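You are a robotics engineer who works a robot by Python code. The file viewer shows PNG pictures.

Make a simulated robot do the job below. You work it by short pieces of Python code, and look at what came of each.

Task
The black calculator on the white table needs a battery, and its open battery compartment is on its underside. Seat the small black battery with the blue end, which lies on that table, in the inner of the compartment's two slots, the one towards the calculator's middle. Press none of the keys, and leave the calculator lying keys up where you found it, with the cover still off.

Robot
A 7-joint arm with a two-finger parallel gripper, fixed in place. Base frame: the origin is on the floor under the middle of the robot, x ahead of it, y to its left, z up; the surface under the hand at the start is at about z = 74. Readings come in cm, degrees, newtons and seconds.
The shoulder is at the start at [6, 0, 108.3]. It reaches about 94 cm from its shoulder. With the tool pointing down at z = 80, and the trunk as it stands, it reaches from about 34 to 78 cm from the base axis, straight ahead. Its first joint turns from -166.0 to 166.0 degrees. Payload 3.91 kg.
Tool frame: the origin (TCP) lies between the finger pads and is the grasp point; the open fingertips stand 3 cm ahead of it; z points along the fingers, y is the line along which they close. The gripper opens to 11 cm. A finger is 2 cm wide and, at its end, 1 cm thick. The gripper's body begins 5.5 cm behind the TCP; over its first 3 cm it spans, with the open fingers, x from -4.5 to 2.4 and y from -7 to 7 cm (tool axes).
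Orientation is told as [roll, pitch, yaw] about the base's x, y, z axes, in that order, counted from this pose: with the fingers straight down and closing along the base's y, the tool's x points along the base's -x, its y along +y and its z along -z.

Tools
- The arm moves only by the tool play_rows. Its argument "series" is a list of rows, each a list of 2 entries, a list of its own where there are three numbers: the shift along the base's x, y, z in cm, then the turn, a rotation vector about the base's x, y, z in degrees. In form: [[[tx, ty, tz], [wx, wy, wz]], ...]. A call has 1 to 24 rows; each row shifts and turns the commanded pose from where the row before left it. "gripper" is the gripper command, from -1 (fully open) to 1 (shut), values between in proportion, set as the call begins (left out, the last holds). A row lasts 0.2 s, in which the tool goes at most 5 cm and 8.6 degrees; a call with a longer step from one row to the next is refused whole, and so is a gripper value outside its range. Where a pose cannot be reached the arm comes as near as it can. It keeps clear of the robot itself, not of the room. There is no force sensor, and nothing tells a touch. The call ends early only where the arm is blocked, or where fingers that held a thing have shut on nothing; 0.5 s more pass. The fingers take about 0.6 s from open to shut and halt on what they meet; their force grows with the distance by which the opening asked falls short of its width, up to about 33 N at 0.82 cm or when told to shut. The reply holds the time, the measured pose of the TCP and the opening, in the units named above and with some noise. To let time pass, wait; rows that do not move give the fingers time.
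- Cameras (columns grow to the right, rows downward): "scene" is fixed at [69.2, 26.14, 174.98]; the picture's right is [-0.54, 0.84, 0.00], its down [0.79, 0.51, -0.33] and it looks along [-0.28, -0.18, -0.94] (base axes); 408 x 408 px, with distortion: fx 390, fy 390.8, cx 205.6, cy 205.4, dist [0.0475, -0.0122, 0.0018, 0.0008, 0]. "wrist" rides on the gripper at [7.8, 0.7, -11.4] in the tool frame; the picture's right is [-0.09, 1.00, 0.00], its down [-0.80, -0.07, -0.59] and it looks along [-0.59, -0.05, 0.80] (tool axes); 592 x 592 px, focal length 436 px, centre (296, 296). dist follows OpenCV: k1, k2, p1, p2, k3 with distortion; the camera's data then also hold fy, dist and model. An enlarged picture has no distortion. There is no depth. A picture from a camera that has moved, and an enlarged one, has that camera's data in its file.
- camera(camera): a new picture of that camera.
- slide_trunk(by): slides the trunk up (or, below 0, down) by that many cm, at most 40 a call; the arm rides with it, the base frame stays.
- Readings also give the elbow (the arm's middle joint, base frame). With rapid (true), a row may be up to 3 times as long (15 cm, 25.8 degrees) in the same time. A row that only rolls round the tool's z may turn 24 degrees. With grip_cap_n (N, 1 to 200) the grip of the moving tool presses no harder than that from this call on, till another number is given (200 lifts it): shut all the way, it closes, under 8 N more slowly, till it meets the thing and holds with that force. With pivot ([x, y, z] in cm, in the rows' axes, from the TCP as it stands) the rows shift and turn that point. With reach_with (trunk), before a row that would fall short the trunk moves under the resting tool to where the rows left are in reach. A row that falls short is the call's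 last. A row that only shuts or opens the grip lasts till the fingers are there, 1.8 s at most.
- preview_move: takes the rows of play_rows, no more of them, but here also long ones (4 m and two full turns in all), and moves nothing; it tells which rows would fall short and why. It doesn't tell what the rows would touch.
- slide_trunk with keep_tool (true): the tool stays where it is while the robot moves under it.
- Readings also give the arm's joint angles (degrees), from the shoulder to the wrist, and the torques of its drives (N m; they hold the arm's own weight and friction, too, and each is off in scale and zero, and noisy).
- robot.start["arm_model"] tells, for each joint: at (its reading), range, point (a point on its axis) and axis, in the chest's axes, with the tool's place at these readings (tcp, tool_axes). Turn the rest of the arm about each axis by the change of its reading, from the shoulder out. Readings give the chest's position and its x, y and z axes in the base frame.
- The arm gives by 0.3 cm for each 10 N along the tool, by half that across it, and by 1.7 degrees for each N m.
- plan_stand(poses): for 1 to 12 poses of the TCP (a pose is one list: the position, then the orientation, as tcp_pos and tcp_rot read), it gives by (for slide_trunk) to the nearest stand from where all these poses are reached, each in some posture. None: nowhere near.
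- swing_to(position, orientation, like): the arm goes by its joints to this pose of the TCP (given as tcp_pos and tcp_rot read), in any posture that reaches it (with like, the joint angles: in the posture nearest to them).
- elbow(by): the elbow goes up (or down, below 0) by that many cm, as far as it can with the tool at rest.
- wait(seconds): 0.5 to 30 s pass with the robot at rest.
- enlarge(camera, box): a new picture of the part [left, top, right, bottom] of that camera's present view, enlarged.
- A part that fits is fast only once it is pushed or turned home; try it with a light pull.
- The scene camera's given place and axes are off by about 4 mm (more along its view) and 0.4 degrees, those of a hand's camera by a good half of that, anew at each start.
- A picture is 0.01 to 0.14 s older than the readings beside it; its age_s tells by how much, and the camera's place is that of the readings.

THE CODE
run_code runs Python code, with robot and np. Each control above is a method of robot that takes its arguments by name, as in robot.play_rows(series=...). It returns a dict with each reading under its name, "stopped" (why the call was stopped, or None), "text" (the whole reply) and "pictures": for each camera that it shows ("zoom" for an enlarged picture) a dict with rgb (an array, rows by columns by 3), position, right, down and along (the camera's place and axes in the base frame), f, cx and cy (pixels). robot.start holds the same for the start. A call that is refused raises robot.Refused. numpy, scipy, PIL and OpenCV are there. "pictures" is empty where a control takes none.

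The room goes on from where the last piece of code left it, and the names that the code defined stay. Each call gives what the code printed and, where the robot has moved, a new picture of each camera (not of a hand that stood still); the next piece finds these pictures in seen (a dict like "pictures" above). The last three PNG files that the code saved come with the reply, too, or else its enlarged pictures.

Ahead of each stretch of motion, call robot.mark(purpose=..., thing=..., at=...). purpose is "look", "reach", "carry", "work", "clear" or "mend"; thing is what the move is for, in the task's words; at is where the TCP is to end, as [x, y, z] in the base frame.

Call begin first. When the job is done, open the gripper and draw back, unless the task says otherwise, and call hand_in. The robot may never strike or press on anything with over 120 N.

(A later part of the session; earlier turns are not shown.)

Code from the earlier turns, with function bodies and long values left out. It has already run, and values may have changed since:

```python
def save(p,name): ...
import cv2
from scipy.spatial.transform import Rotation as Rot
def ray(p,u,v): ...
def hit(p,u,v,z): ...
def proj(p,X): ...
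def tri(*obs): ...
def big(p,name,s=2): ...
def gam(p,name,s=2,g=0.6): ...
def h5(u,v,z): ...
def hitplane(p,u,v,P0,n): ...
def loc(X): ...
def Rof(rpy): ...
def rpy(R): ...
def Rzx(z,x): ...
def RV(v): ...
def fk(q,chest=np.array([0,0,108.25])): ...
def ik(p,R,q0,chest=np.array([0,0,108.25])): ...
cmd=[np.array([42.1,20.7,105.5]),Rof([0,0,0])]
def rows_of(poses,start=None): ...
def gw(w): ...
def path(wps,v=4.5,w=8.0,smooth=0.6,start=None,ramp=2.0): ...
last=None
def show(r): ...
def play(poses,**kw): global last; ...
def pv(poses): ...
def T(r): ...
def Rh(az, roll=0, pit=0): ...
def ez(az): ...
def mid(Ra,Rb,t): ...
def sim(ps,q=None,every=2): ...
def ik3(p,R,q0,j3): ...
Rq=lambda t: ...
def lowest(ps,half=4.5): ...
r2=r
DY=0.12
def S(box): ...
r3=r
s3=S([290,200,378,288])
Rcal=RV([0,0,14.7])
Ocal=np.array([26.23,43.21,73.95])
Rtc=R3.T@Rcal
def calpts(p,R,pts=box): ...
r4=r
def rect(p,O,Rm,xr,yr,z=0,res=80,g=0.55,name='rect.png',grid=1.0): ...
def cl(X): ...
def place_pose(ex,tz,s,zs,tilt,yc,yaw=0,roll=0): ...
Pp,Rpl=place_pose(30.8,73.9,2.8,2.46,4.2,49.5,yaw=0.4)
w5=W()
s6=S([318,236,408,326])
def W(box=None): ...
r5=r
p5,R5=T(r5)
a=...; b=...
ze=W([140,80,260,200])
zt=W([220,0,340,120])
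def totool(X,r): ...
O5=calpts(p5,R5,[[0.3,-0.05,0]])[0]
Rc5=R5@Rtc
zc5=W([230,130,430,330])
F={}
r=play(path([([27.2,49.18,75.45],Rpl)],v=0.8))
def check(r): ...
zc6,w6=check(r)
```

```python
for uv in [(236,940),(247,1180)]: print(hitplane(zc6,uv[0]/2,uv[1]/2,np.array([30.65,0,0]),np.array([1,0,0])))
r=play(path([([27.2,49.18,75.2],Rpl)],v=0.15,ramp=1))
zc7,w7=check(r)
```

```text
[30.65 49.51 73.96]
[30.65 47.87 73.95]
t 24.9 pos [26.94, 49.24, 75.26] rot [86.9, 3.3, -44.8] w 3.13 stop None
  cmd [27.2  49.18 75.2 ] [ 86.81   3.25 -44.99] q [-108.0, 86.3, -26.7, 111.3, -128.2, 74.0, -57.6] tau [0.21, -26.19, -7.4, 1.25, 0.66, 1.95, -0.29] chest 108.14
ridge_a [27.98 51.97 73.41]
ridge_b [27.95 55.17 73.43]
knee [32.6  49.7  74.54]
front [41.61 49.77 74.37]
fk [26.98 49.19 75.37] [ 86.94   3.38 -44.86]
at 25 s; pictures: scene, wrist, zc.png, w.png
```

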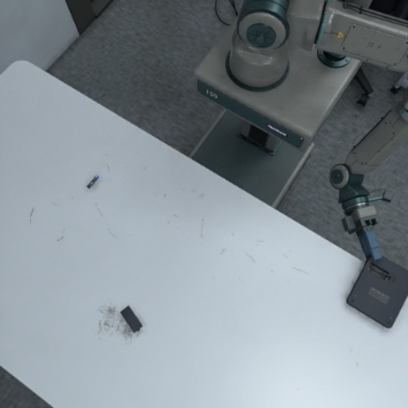

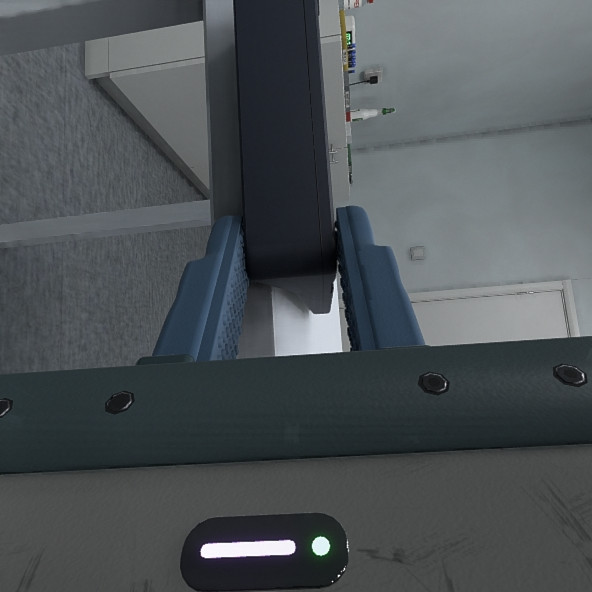

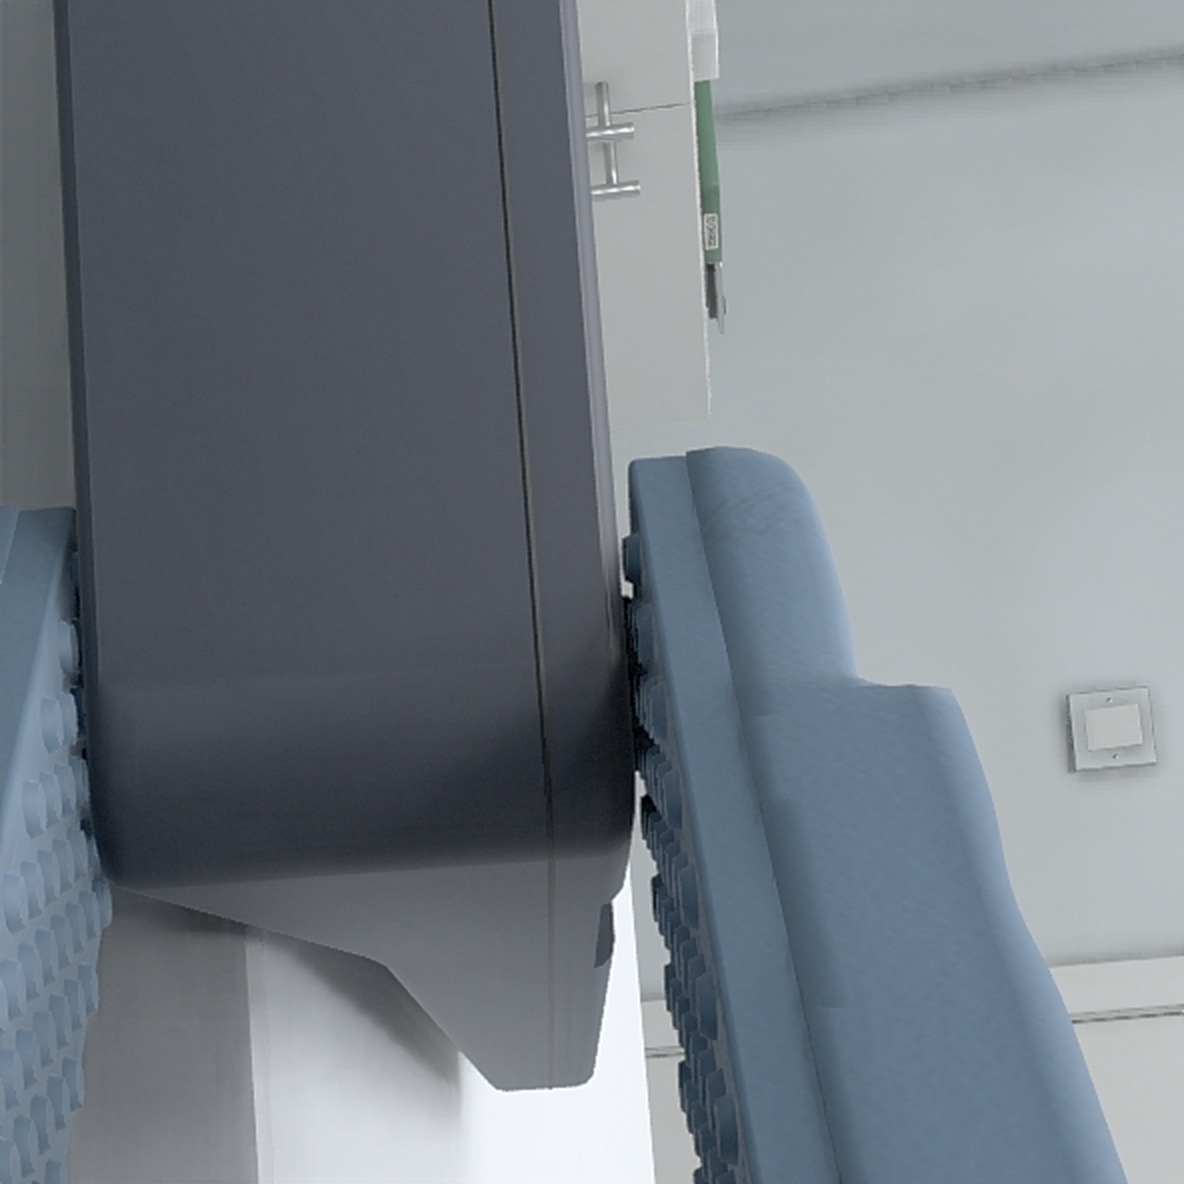

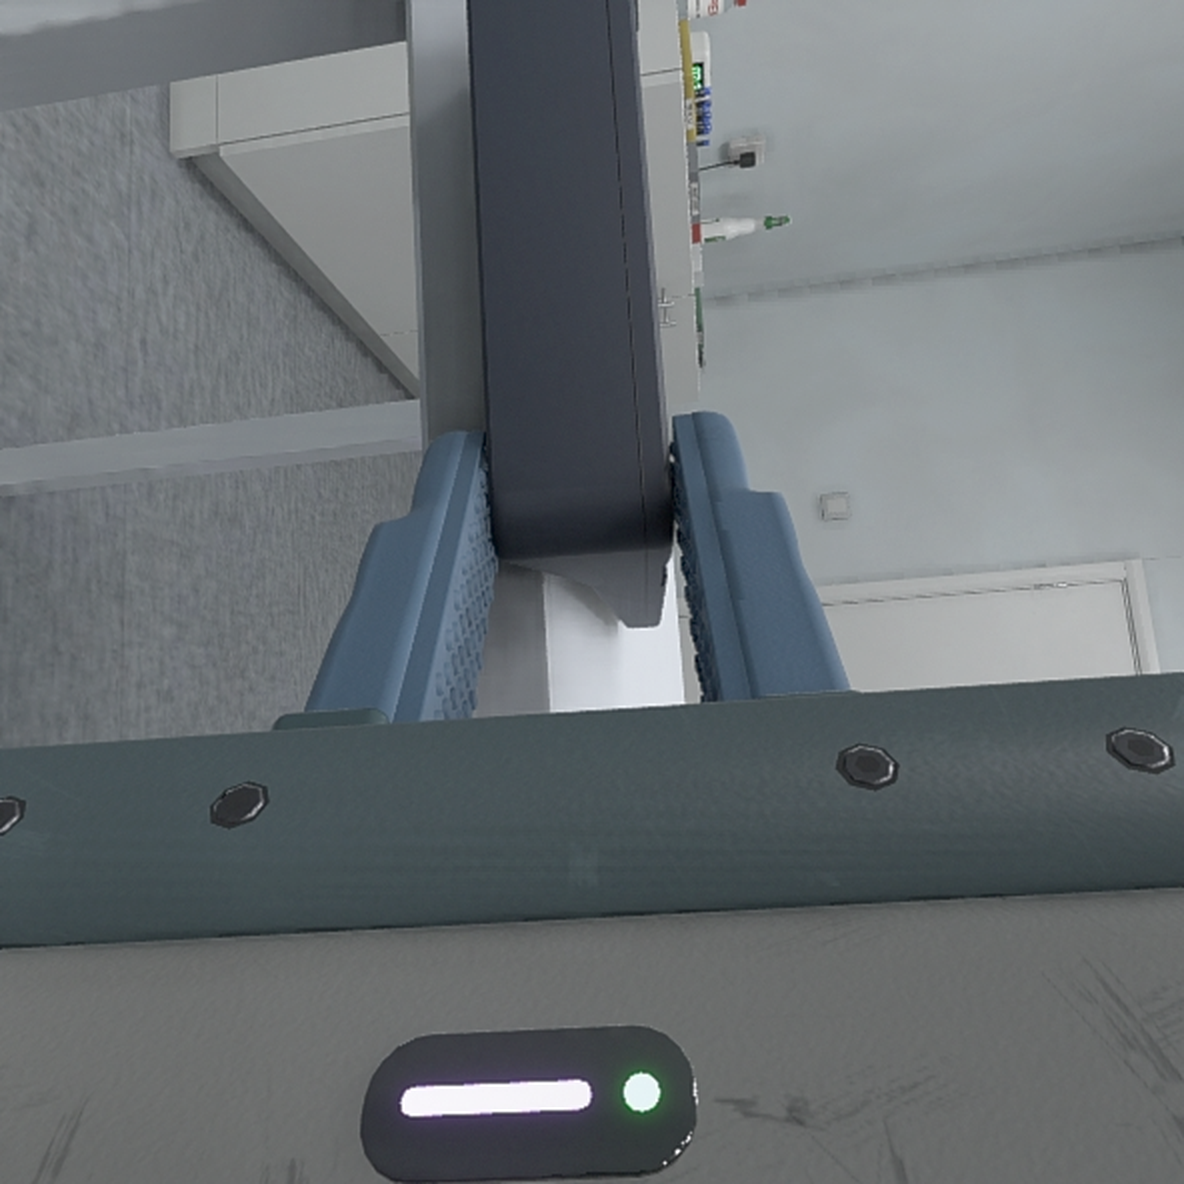

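```python
r=play(path([([27.35,49.18,75.12],Rpl)],v=0.15,ramp=1))
zc8,w8=check(r)
def shift(a,b,box):
    g=lambda p:cv2.cvtColor(np.asarray(p['rgb']).astype(np.uint8),cv2.COLOR_RGB2GRAY).astype(np.float32)[box[1]:box[3],box[0]:box[2]]
    return g(a),g(b)
for z_ in (zc5,zc6,zc7,zc8):
    g=cv2.cvtColor(z_['rgb'].astype(np.uint8),cv2.COLOR_RGB2GRAY).astype(float)
    d=np.abs(np.diff(g[515:525,292:308].mean(0)));print((d**2*np.arange(15)).sum()/(d**2).sum())
```

```text
t 25.6 pos [27.06, 49.19, 75.08] rot [86.9, 3.4, -44.9] w 3.13 stop None
  cmd [27.35 49.18 75.12] [ 86.81   3.25 -44.99] q [-107.8, 86.5, -26.8, 111.2, -128.3, 74.0, -57.5] tau [0.02, -26.71, -7.46, 1.53, 0.62, 1.84, -0.34] chest 108.14
ridge_a [28.12 51.87 73.49]
ridge_b [28.1  55.04 73.51]
knee [32.74 49.62 74.59]
front [41.75 49.69 74.4 ]
fk [27.21 49.11 75.28] [ 86.94   3.31 -44.95]
6.727769808206257
6.5201262511050215
6.509542075908164
6.520733709931685
at 26 s; pictures: scene, wrist, zc.png, w.png
```

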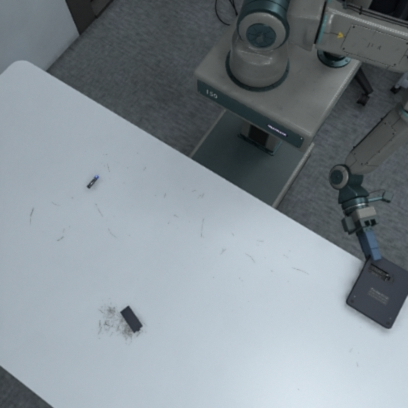

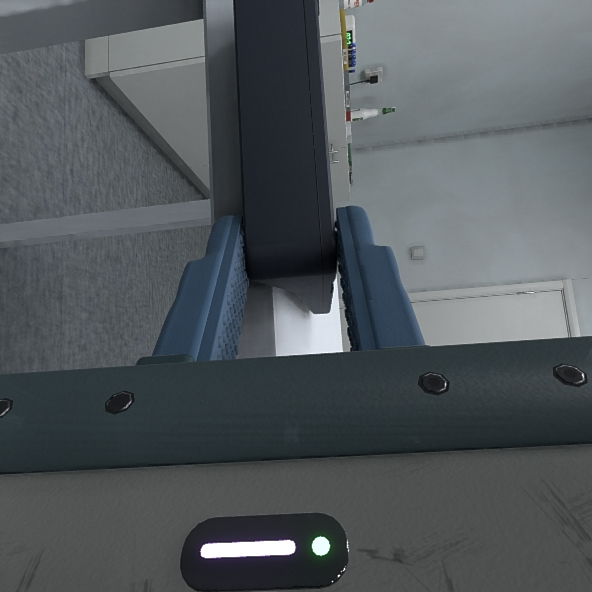

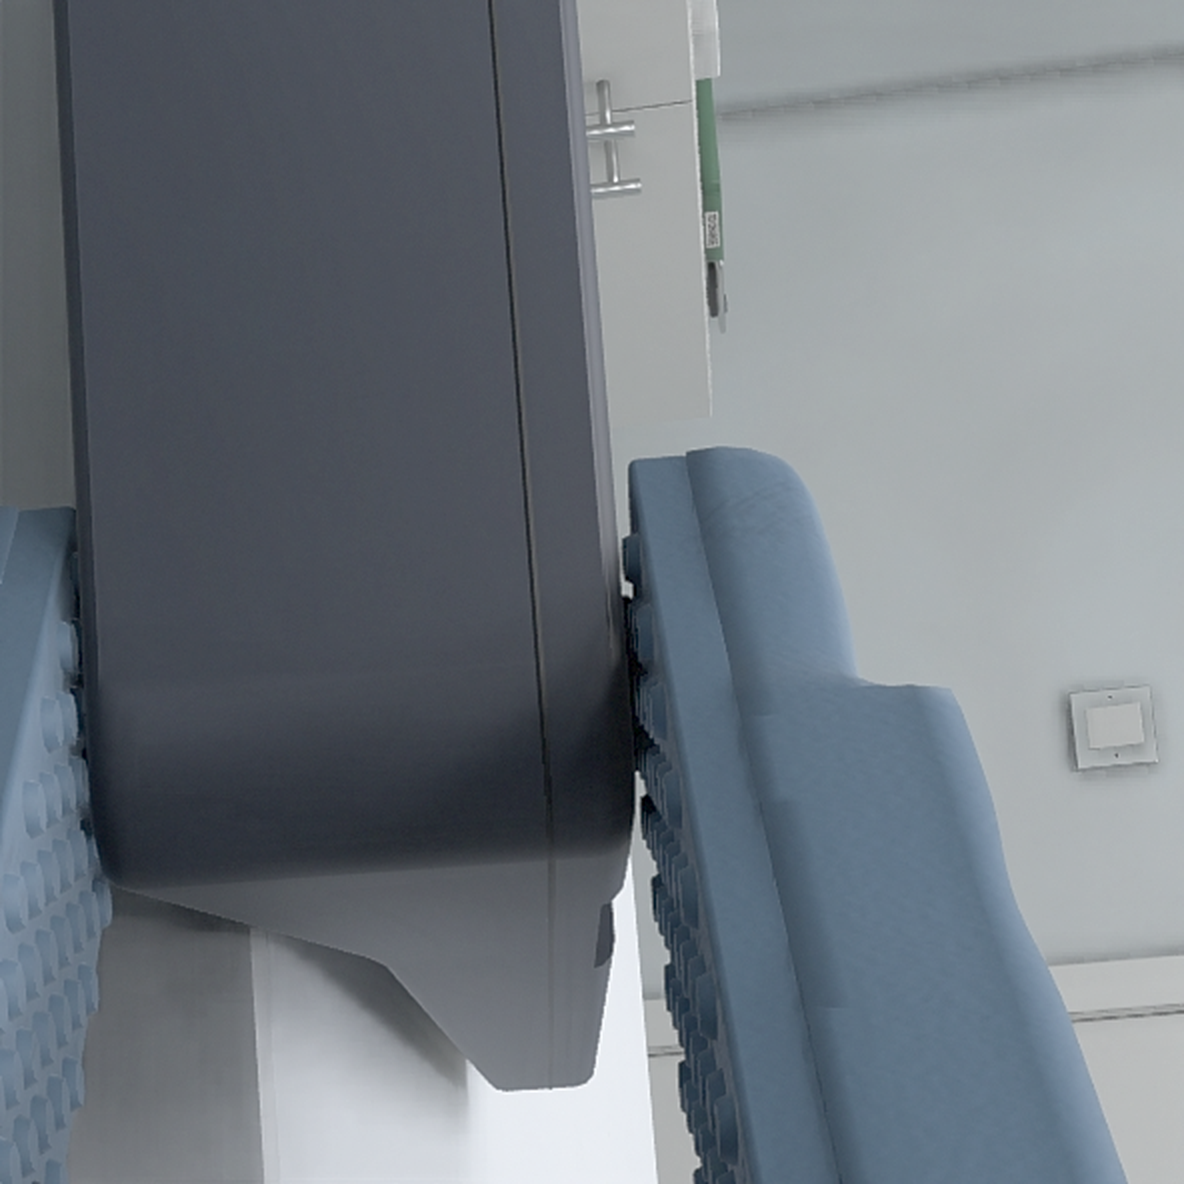

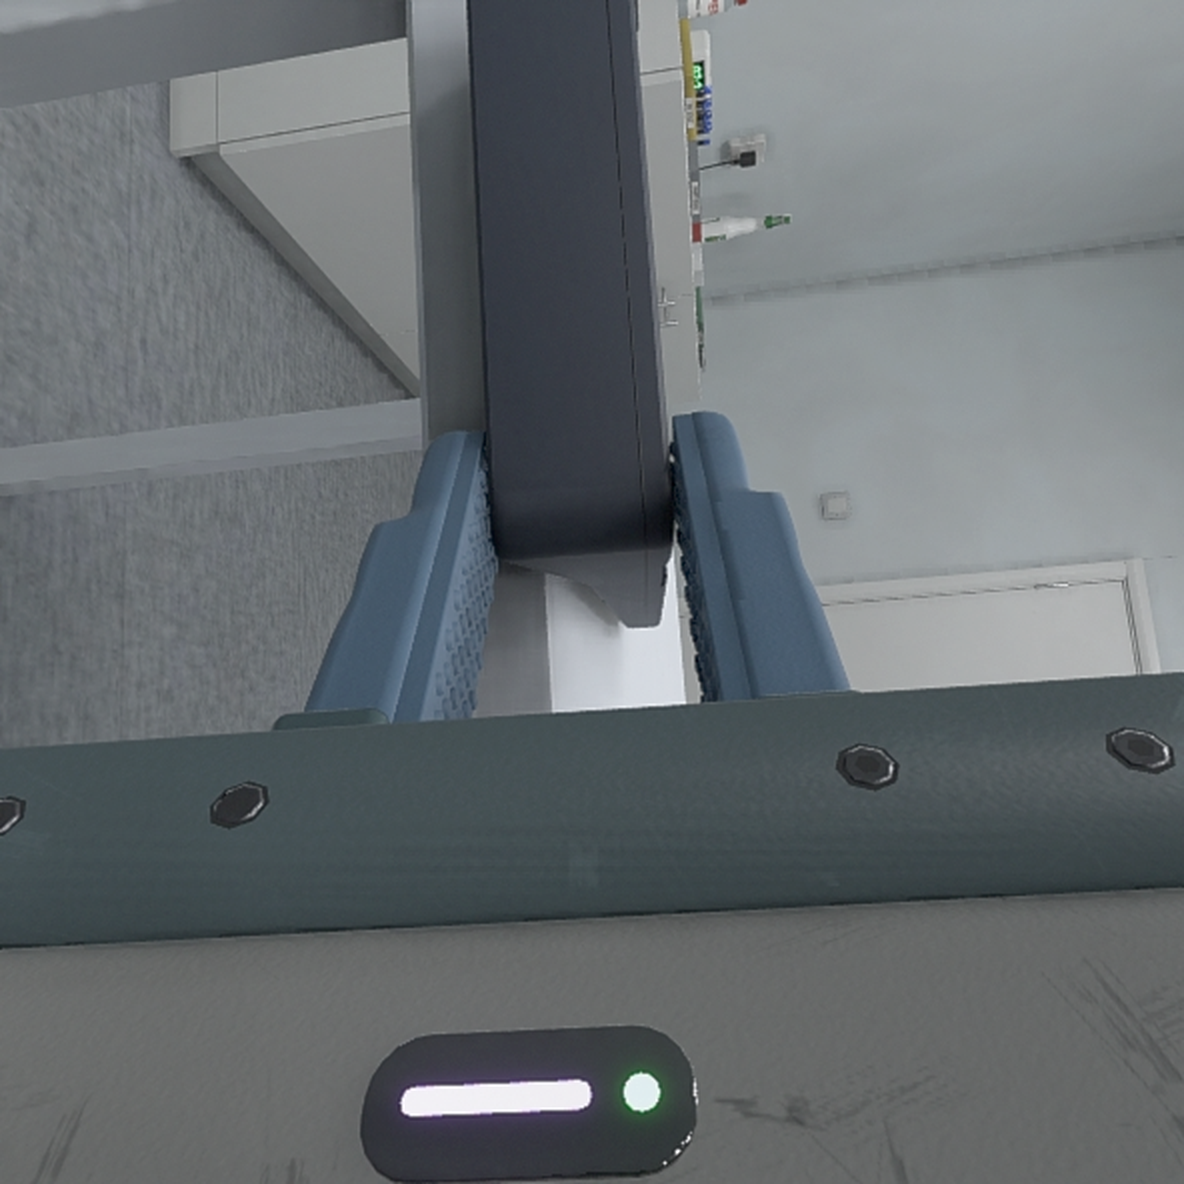

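```python
def edgeu(z_):
    g=cv2.cvtColor(z_['rgb'].astype(np.uint8),cv2.COLOR_RGB2GRAY).astype(float)
    d=np.abs(np.diff(g[515:525,288:312].mean(0)));return (d**2*np.arange(23)).sum()/(d**2).sum()-4
r=play(path([([27.35,49.18,75.02],Rpl)],v=0.1,ramp=1),gripper=1,grip_cap_n=12)
zc9,w9=check(r);print(edgeu(zc9))
```

```text
t 26.2 pos [27.05, 49.2, 75.07] rot [86.8, 3.3, -45.0] w 3.16 stop None
  cmd [27.35 49.18 75.02] [ 86.81   3.25 -44.99] q [-107.8, 86.5, -26.8, 111.1, -128.3, 73.9, -57.6] tau [0.42, -24.41, -5.64, 0.91, 0.32, 1.0, -0.22] chest 108.15
ridge_a [28.12 51.87 73.48]
ridge_b [28.1  55.05 73.5 ]
knee [32.73 49.62 74.59]
front [41.74 49.69 74.4 ]
fk [27.19 49.17 75.25] [ 86.89   3.28 -44.95]
6.666226260946313
at 26 s; pictures: scene, wrist, zc.png, w.png
```

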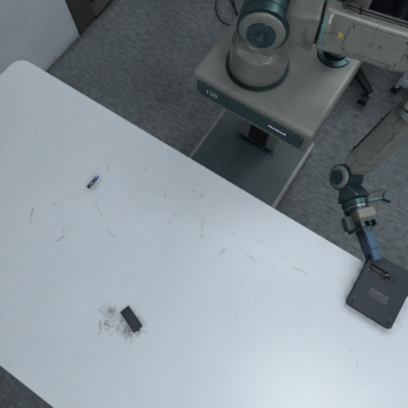

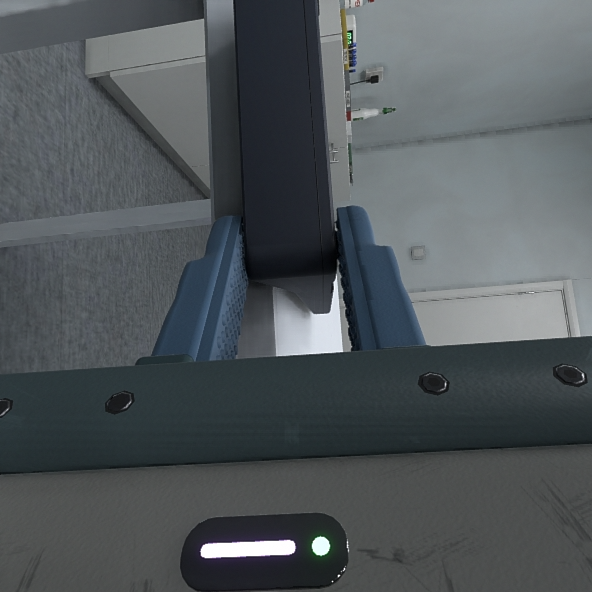

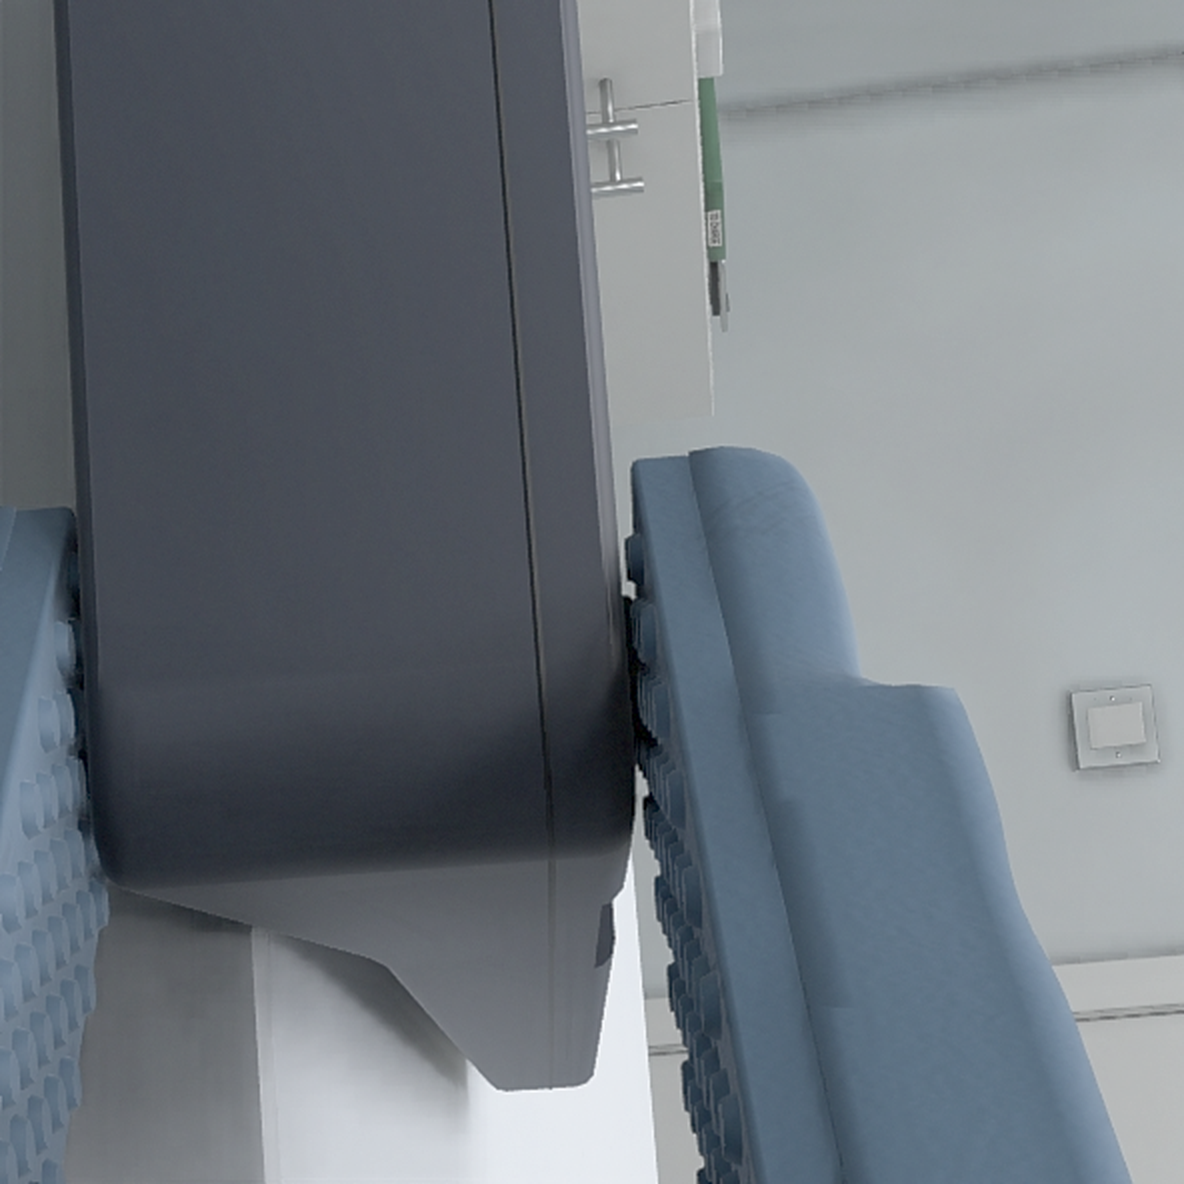

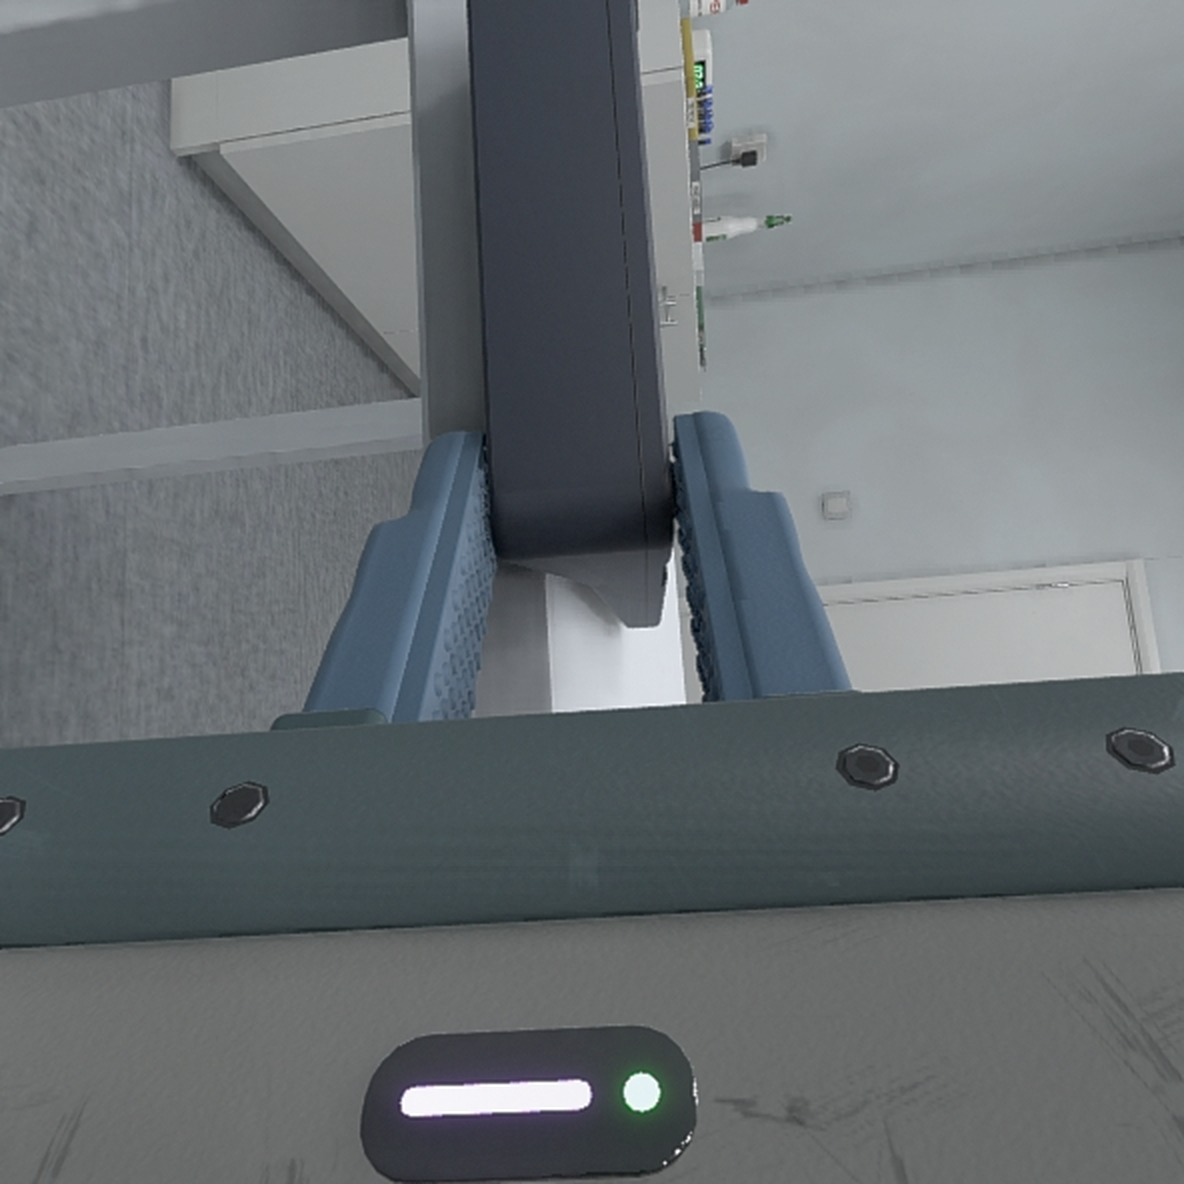

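```python
Pdown=(cmd[0].copy(),cmd[1].copy())
robot.mark(purpose='clear',thing='black calculator',at=(cmd[0]-5*cmd[1][:,2]).tolist())
r=play([tuple(cmd)],gripper=1,grip_cap_n=3);print(edgeu(W([230,130,430,330])))
r=play([tuple(cmd)],gripper=gw(4.8));r10=r
zc10,w10=check(r);print(edgeu(zc10))
s7=S([340,245,408,313]); gam(s7,'s7.png',2,0.6)
```

```text
t 26.7 pos [27.04, 49.22, 75.04] rot [87.1, 3.1, -44.8] w 3.2 stop None
  cmd [27.35 49.18 75.02] [ 86.81   3.25 -44.99] q [-107.8, 86.6, -26.8, 111.0, -128.1, 74.0, -57.8] tau [0.1, -24.53, -5.78, 1.18, 0.21, 0.81, -0.24] chest 108.14
6.517929509333989
t 27.3 pos [27.25, 49.1, 75.05] rot [86.4, 3.3, -45.0] w 4.82 stop None
  cmd [27.35 49.18 75.02] [ 86.81   3.25 -44.99] q [-107.7, 86.5, -26.8, 111.2, -128.5, 73.7, -57.6] tau [0.14, -26.22, -6.76, 1.56, 0.38, 1.43, -0.26] chest 108.14
ridge_a [28.3  51.99 73.29]
ridge_b [28.27 55.21 73.3 ]
knee [32.92 49.72 74.43]
front [41.93 49.79 74.24]
fk [27.28 49.08 75.15] [ 86.58   3.15 -45.04]
13.270760456414212
at 27 s; pictures: scene, wrist, zc.png, w.png, s7.png
```

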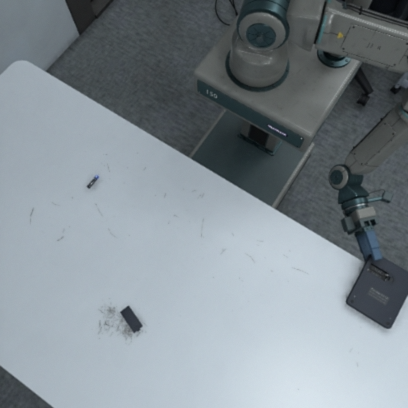

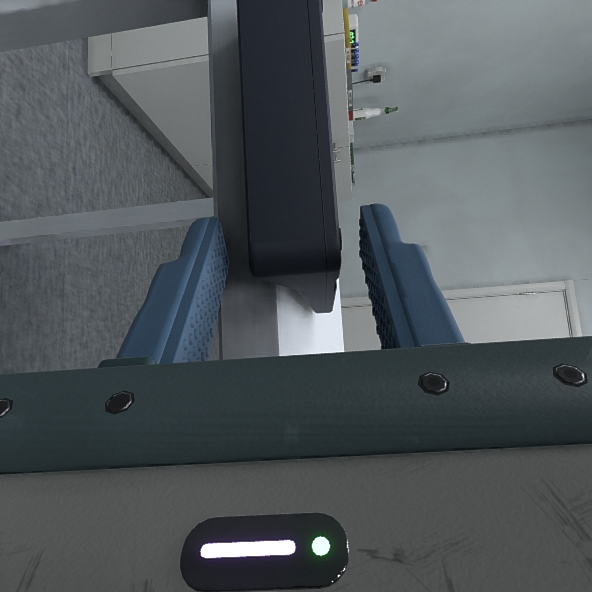

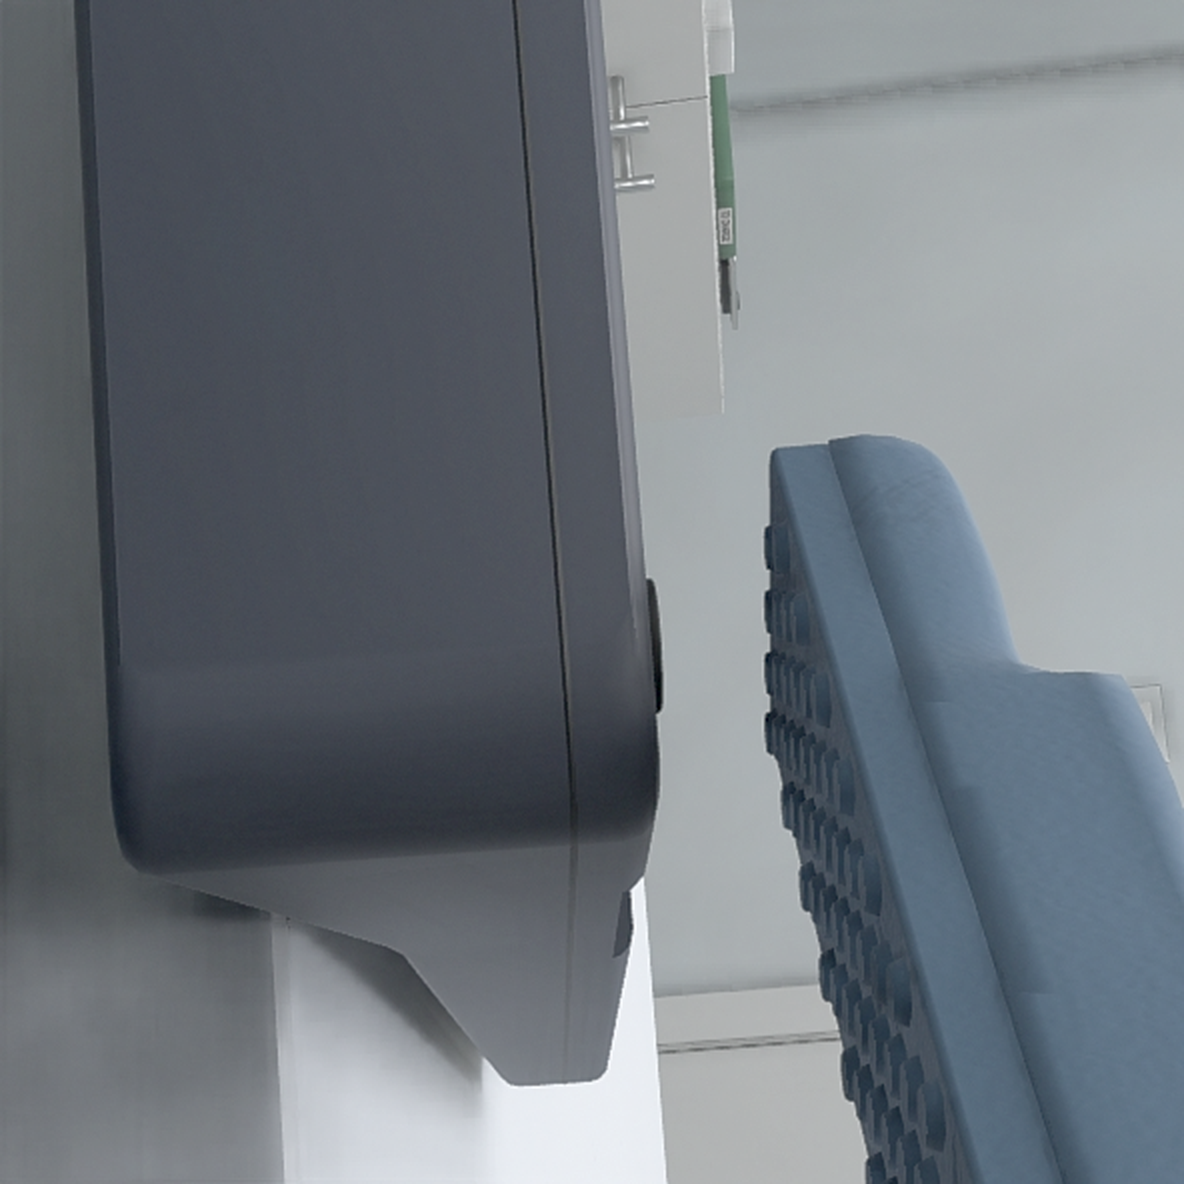

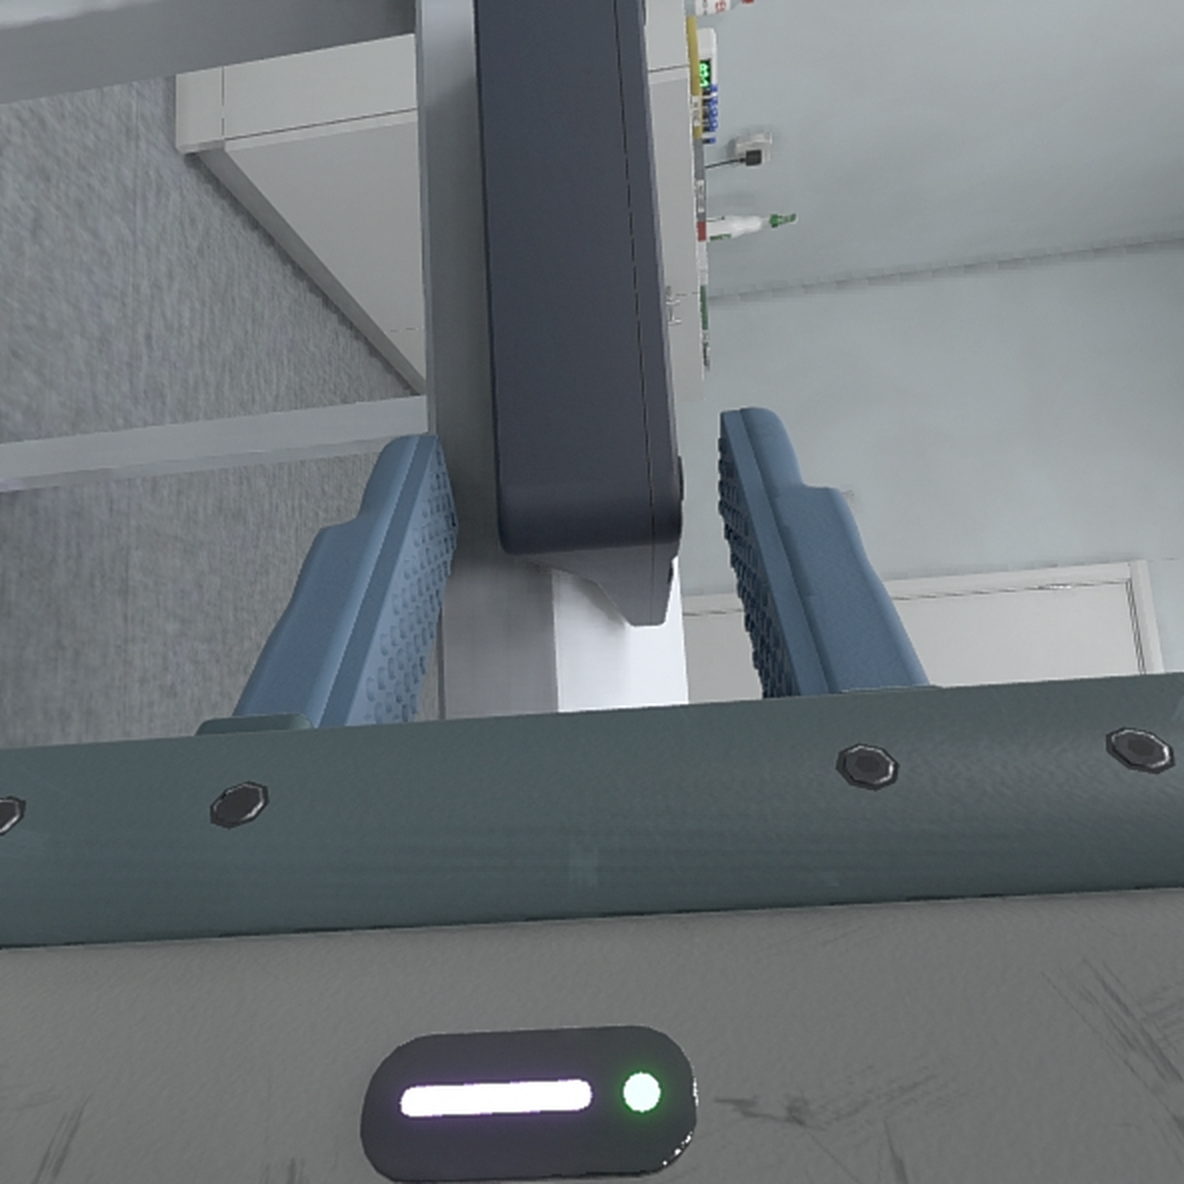

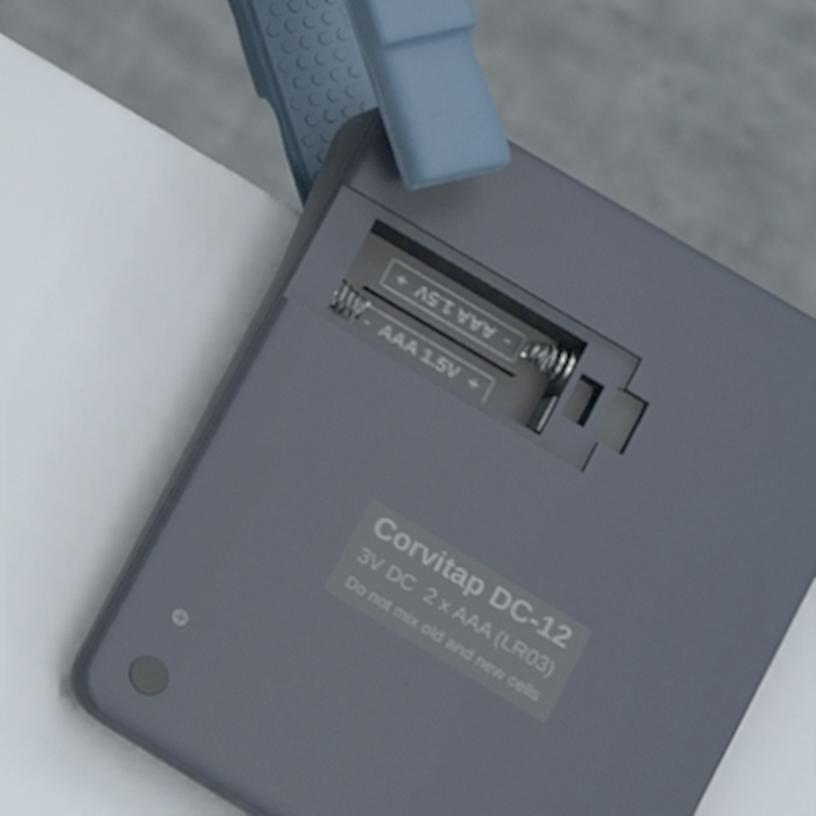

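```python
out=cmd[0]-4.5*cmd[1][:,2]
Rb=Rof([0,-10,1.5]);Pb=np.array([49.1,-23.3,84.0])
qa,_=ik(out+[0,-2,14],cmd[1],np.array(last['joint angles']))
qb,e=ik3(Pb,Rb,np.array([27,40,0,100,0,30,-25]),0);print(qa,qb,e)
js=[fk(qa+(qb-qa)*t)[:2] for t in np.linspace(0,1,11)]
for p_,R_ in js: print(p_,R_[:,2])
lowest(js)
ps=path([(out,cmd[1]),(out+[0,-2,14],cmd[1])],v=3,smooth=0.4);pv(ps)
r=play(ps,grip_cap_n=20)
robot.mark(purpose='reach',thing='small black battery with the blue end',at=[49.1,-23.3,77.3])
try:
    r=robot.swing_to(position=Pb.tolist(),orientation=rpy(Rb).tolist(),like=qb.tolist());last=r;cmd[:]=[Pb,Rb];show(r)
except robot.Refused as e: print(e)
```

```text
[-115.33   66.02  -31.13  135.6  -133.18   75.67  -55.14] [ 30.6   41.15   0.   114.09  18.3   17.09 -49.25] 1.7133564107162892e-13
[24.18 44.   89.26] [ 0.7   0.71 -0.06]
[35.08 35.89 89.5 ] [ 0.95  0.3  -0.05]
[41.78 25.45 88.72] [ 0.98 -0.16 -0.11]
[44.2  15.07 87.05] [ 0.79 -0.56 -0.23]
[43.51  6.65 84.81] [ 0.47 -0.8  -0.38]
[41.65  1.05 82.47] [ 0.11 -0.82 -0.56]
[40.52 -2.21 80.53] [-0.17 -0.66 -0.73]
[41.3  -4.64 79.47] [-0.29 -0.41 -0.87]
[43.94 -8.14 79.62] [-0.23 -0.15 -0.96]
[ 47.19 -14.21  81.15] [-0.05 -0.   -1.  ]
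[ 49.1 -23.3  84. ] [ 0.17  0.   -0.98]
[84.6, 81.5, 80.7, 79.8, 79.0, 77.7, 76.0, 75.4, 76.0, 78.0, 80.9]
9 every row is in reach
t 29.6 pos [24.01, 43.89, 89.34] rot [86.4, 3.3, -45.0] w 4.82 stop None
  cmd [24.18 43.99 89.27] [ 86.81   3.25 -44.99] q [-110.7, 63.3, -26.5, 135.9, -134.2, 79.3, -59.0] tau [-0.32, -23.14, -4.96, 1.15, 0.52, 1.37, -0.33] chest 108.23
t 35.3 pos [49.1, -23.31, 84.03] rot [-0.1, -10.0, 1.6] w 4.82 stop None
  cmd [ 49.1 -23.3  84. ] [ -0.  -10.    1.5] q [32.0, 41.2, 1.7, 114.1, 15.0, 16.8, -46.5] tau [-0.17, -25.08, 0.9, -3.6, 0.01, 0.12, -0.27] chest 108.28
at 35 s; pictures: scene, wrist
```

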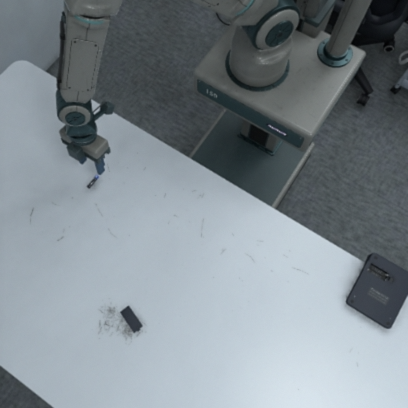

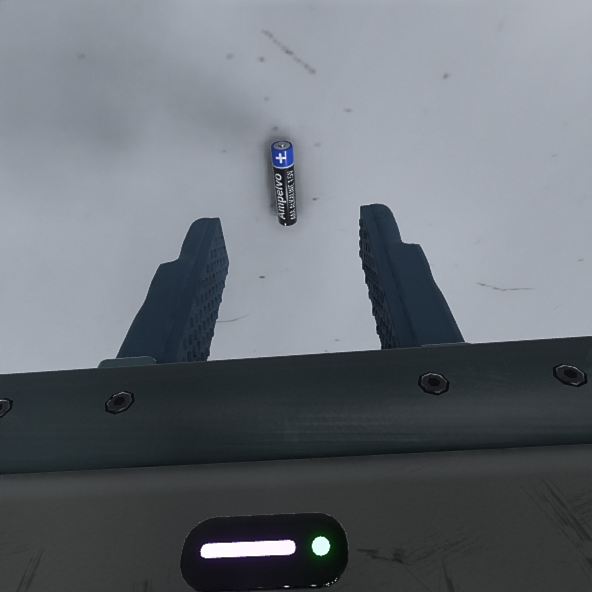

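```python
r11=r
zb1=W([230,128,340,238]);gam(zb1,'zb1.png',1.5,0.8)
rect(zb1,np.zeros(3),np.eye(3),(47,55),(-26,-20),74.48,120,0.8)
s8=S([340,245,408,313]);print(cv2.phaseCorrelate(*shift(s7,s8,[30,120,400,400])))
```

```text
((0.49564804070723767, -0.005456338404542294), 0.9747662133375804)
at 35 s; pictures: zb1.png, rect.png
```

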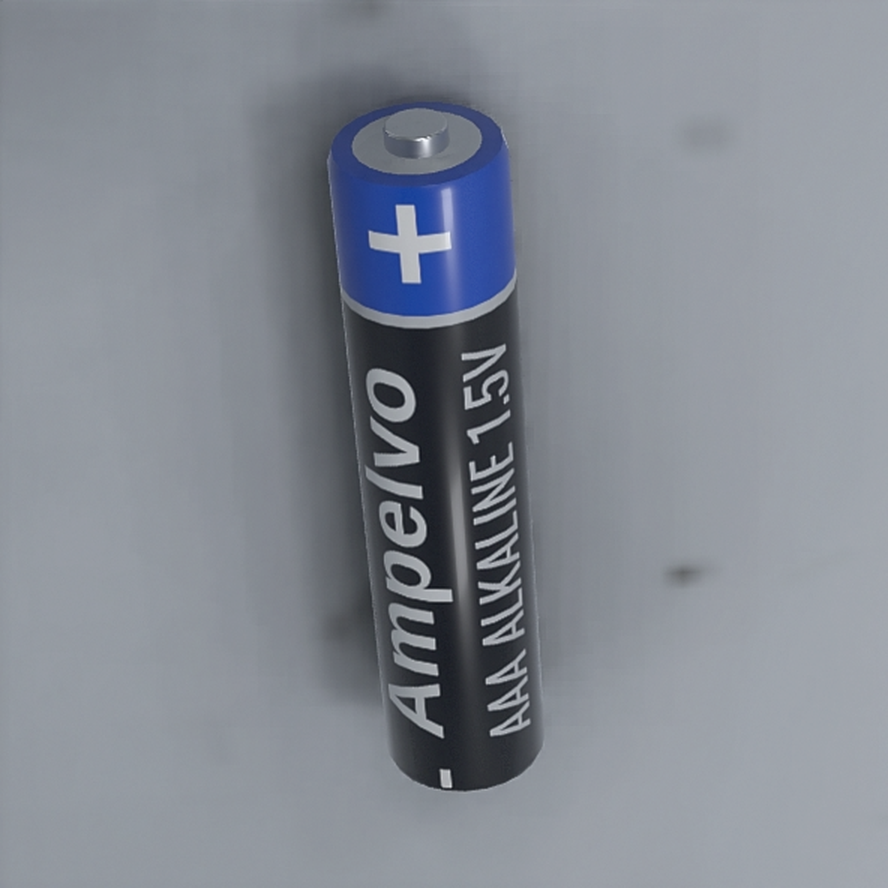

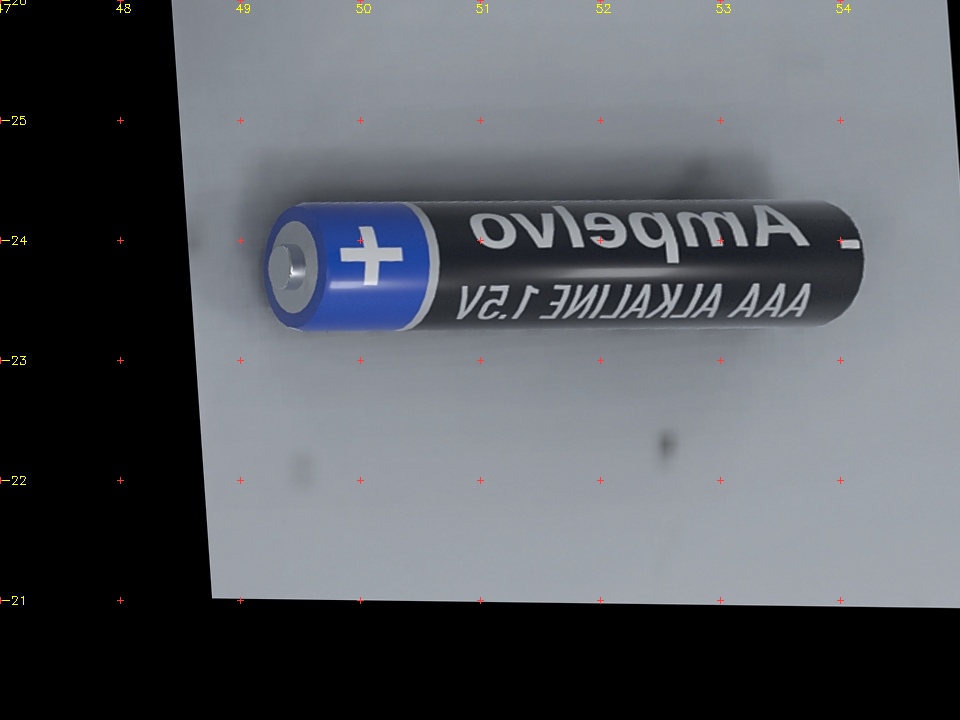

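```python
Rb=Rof([0,-10,-0.4]);Gb=np.array([49.55,-23.79,77.25])
r=play(path([(Gb+[0,0,2.5],Rb),(Gb,Rb)],v=1.8),gripper=gw(2.4))
zb2=W([236,190,356,310]);gam(zb2,'zb2.png',1.5,0.8)
```

```text
t 36.8 pos [49.67, -23.8, 77.3] rot [0.1, -9.9, -0.2] w 2.39 stop None
  cmd [ 49.55 -23.79  77.25] [  0.  -10.   -0.4] q [33.2, 50.8, 3.1, 110.7, 15.5, 10.4, -46.3] tau [-0.3, -27.75, 1.54, -2.88, 0.11, -0.09, -0.24] chest 108.28
at 37 s; pictures: scene, wrist, zb2.png
```

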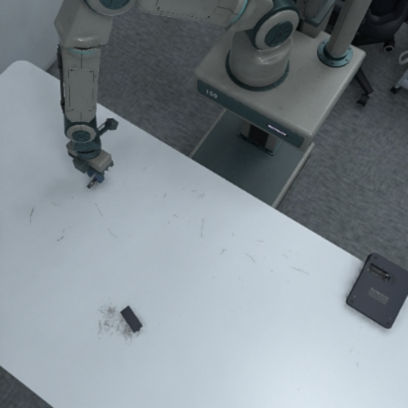

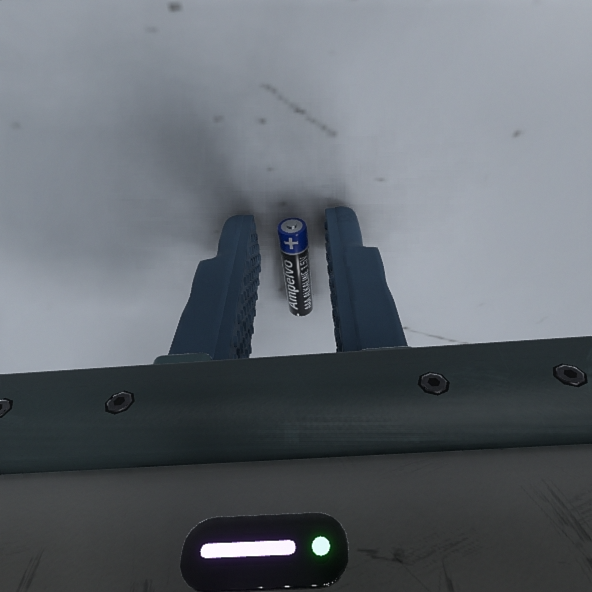

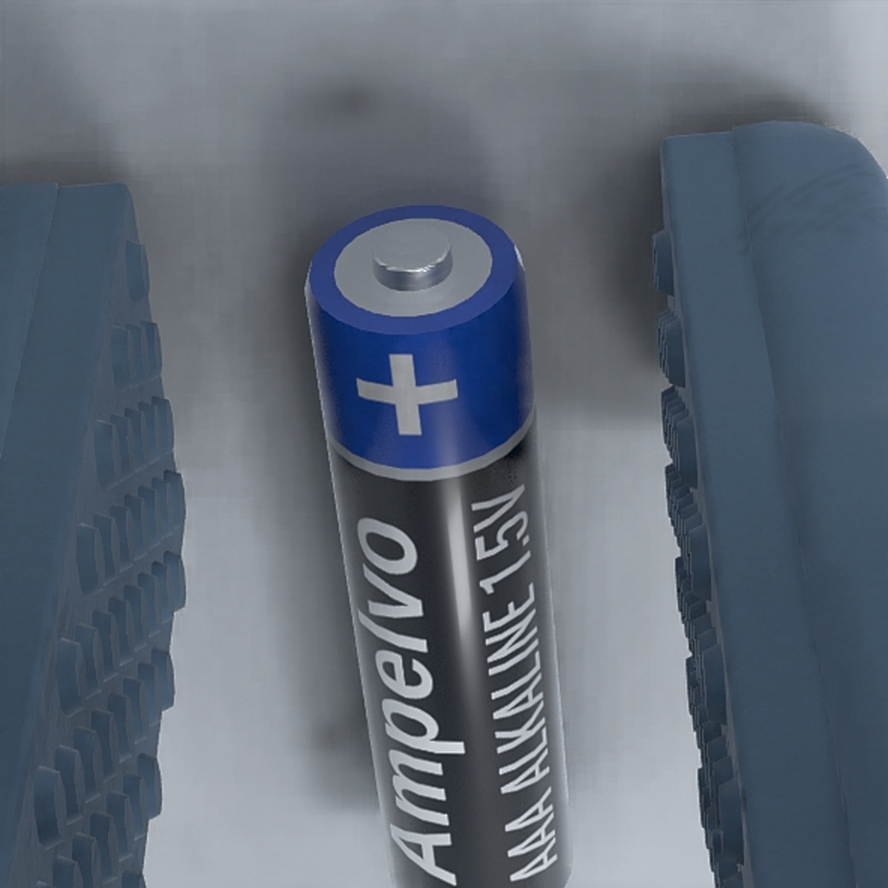

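```python
print(tri((zb1,418/1.5,141/1.5),(zb2,413/1.5,267/1.5)))
r=play([tuple(cmd)],gripper=1,grip_cap_n=20);r12=r
zb3=W([230,200,360,330]);gam(zb3,'zb3.png',1.5,0.8)
robot.mark(purpose='carry',thing='small black battery with the blue end',at=[32.6,55,80])
r=play(path([(Gb+[0,0.5,4],Rb)],v=2))
zb4=W([230,200,360,330]);gam(zb4,'zb4.png',1.5,0.8)
```

```text
(array([ 49.11, -23.69,  75.11]), [0.05, 0.05])
t 37.9 pos [49.63, -23.84, 77.3] rot [0.1, -10.0, -0.2] w 0.94 stop None
  cmd [ 49.55 -23.79  77.25] [  0.  -10.   -0.4] q [33.3, 50.8, 3.2, 110.7, 15.5, 10.3, -46.3] tau [0.81, -27.01, 1.94, -3.2, 0.05, 0.0, -0.32] chest 108.28
t 39.2 pos [49.64, -23.34, 81.26] rot [0.1, -10.0, -0.3] w 0.93 stop None
  cmd [ 49.55 -23.29  81.25] [  0.  -10.   -0.4] q [31.7, 45.1, 1.9, 112.7, 15.3, 14.0, -44.8] tau [-0.06, -26.13, 1.26, -3.44, 0.01, 0.13, -0.28] chest 108.28
at 39 s; pictures: scene, wrist, zb3.png, zb4.png
```

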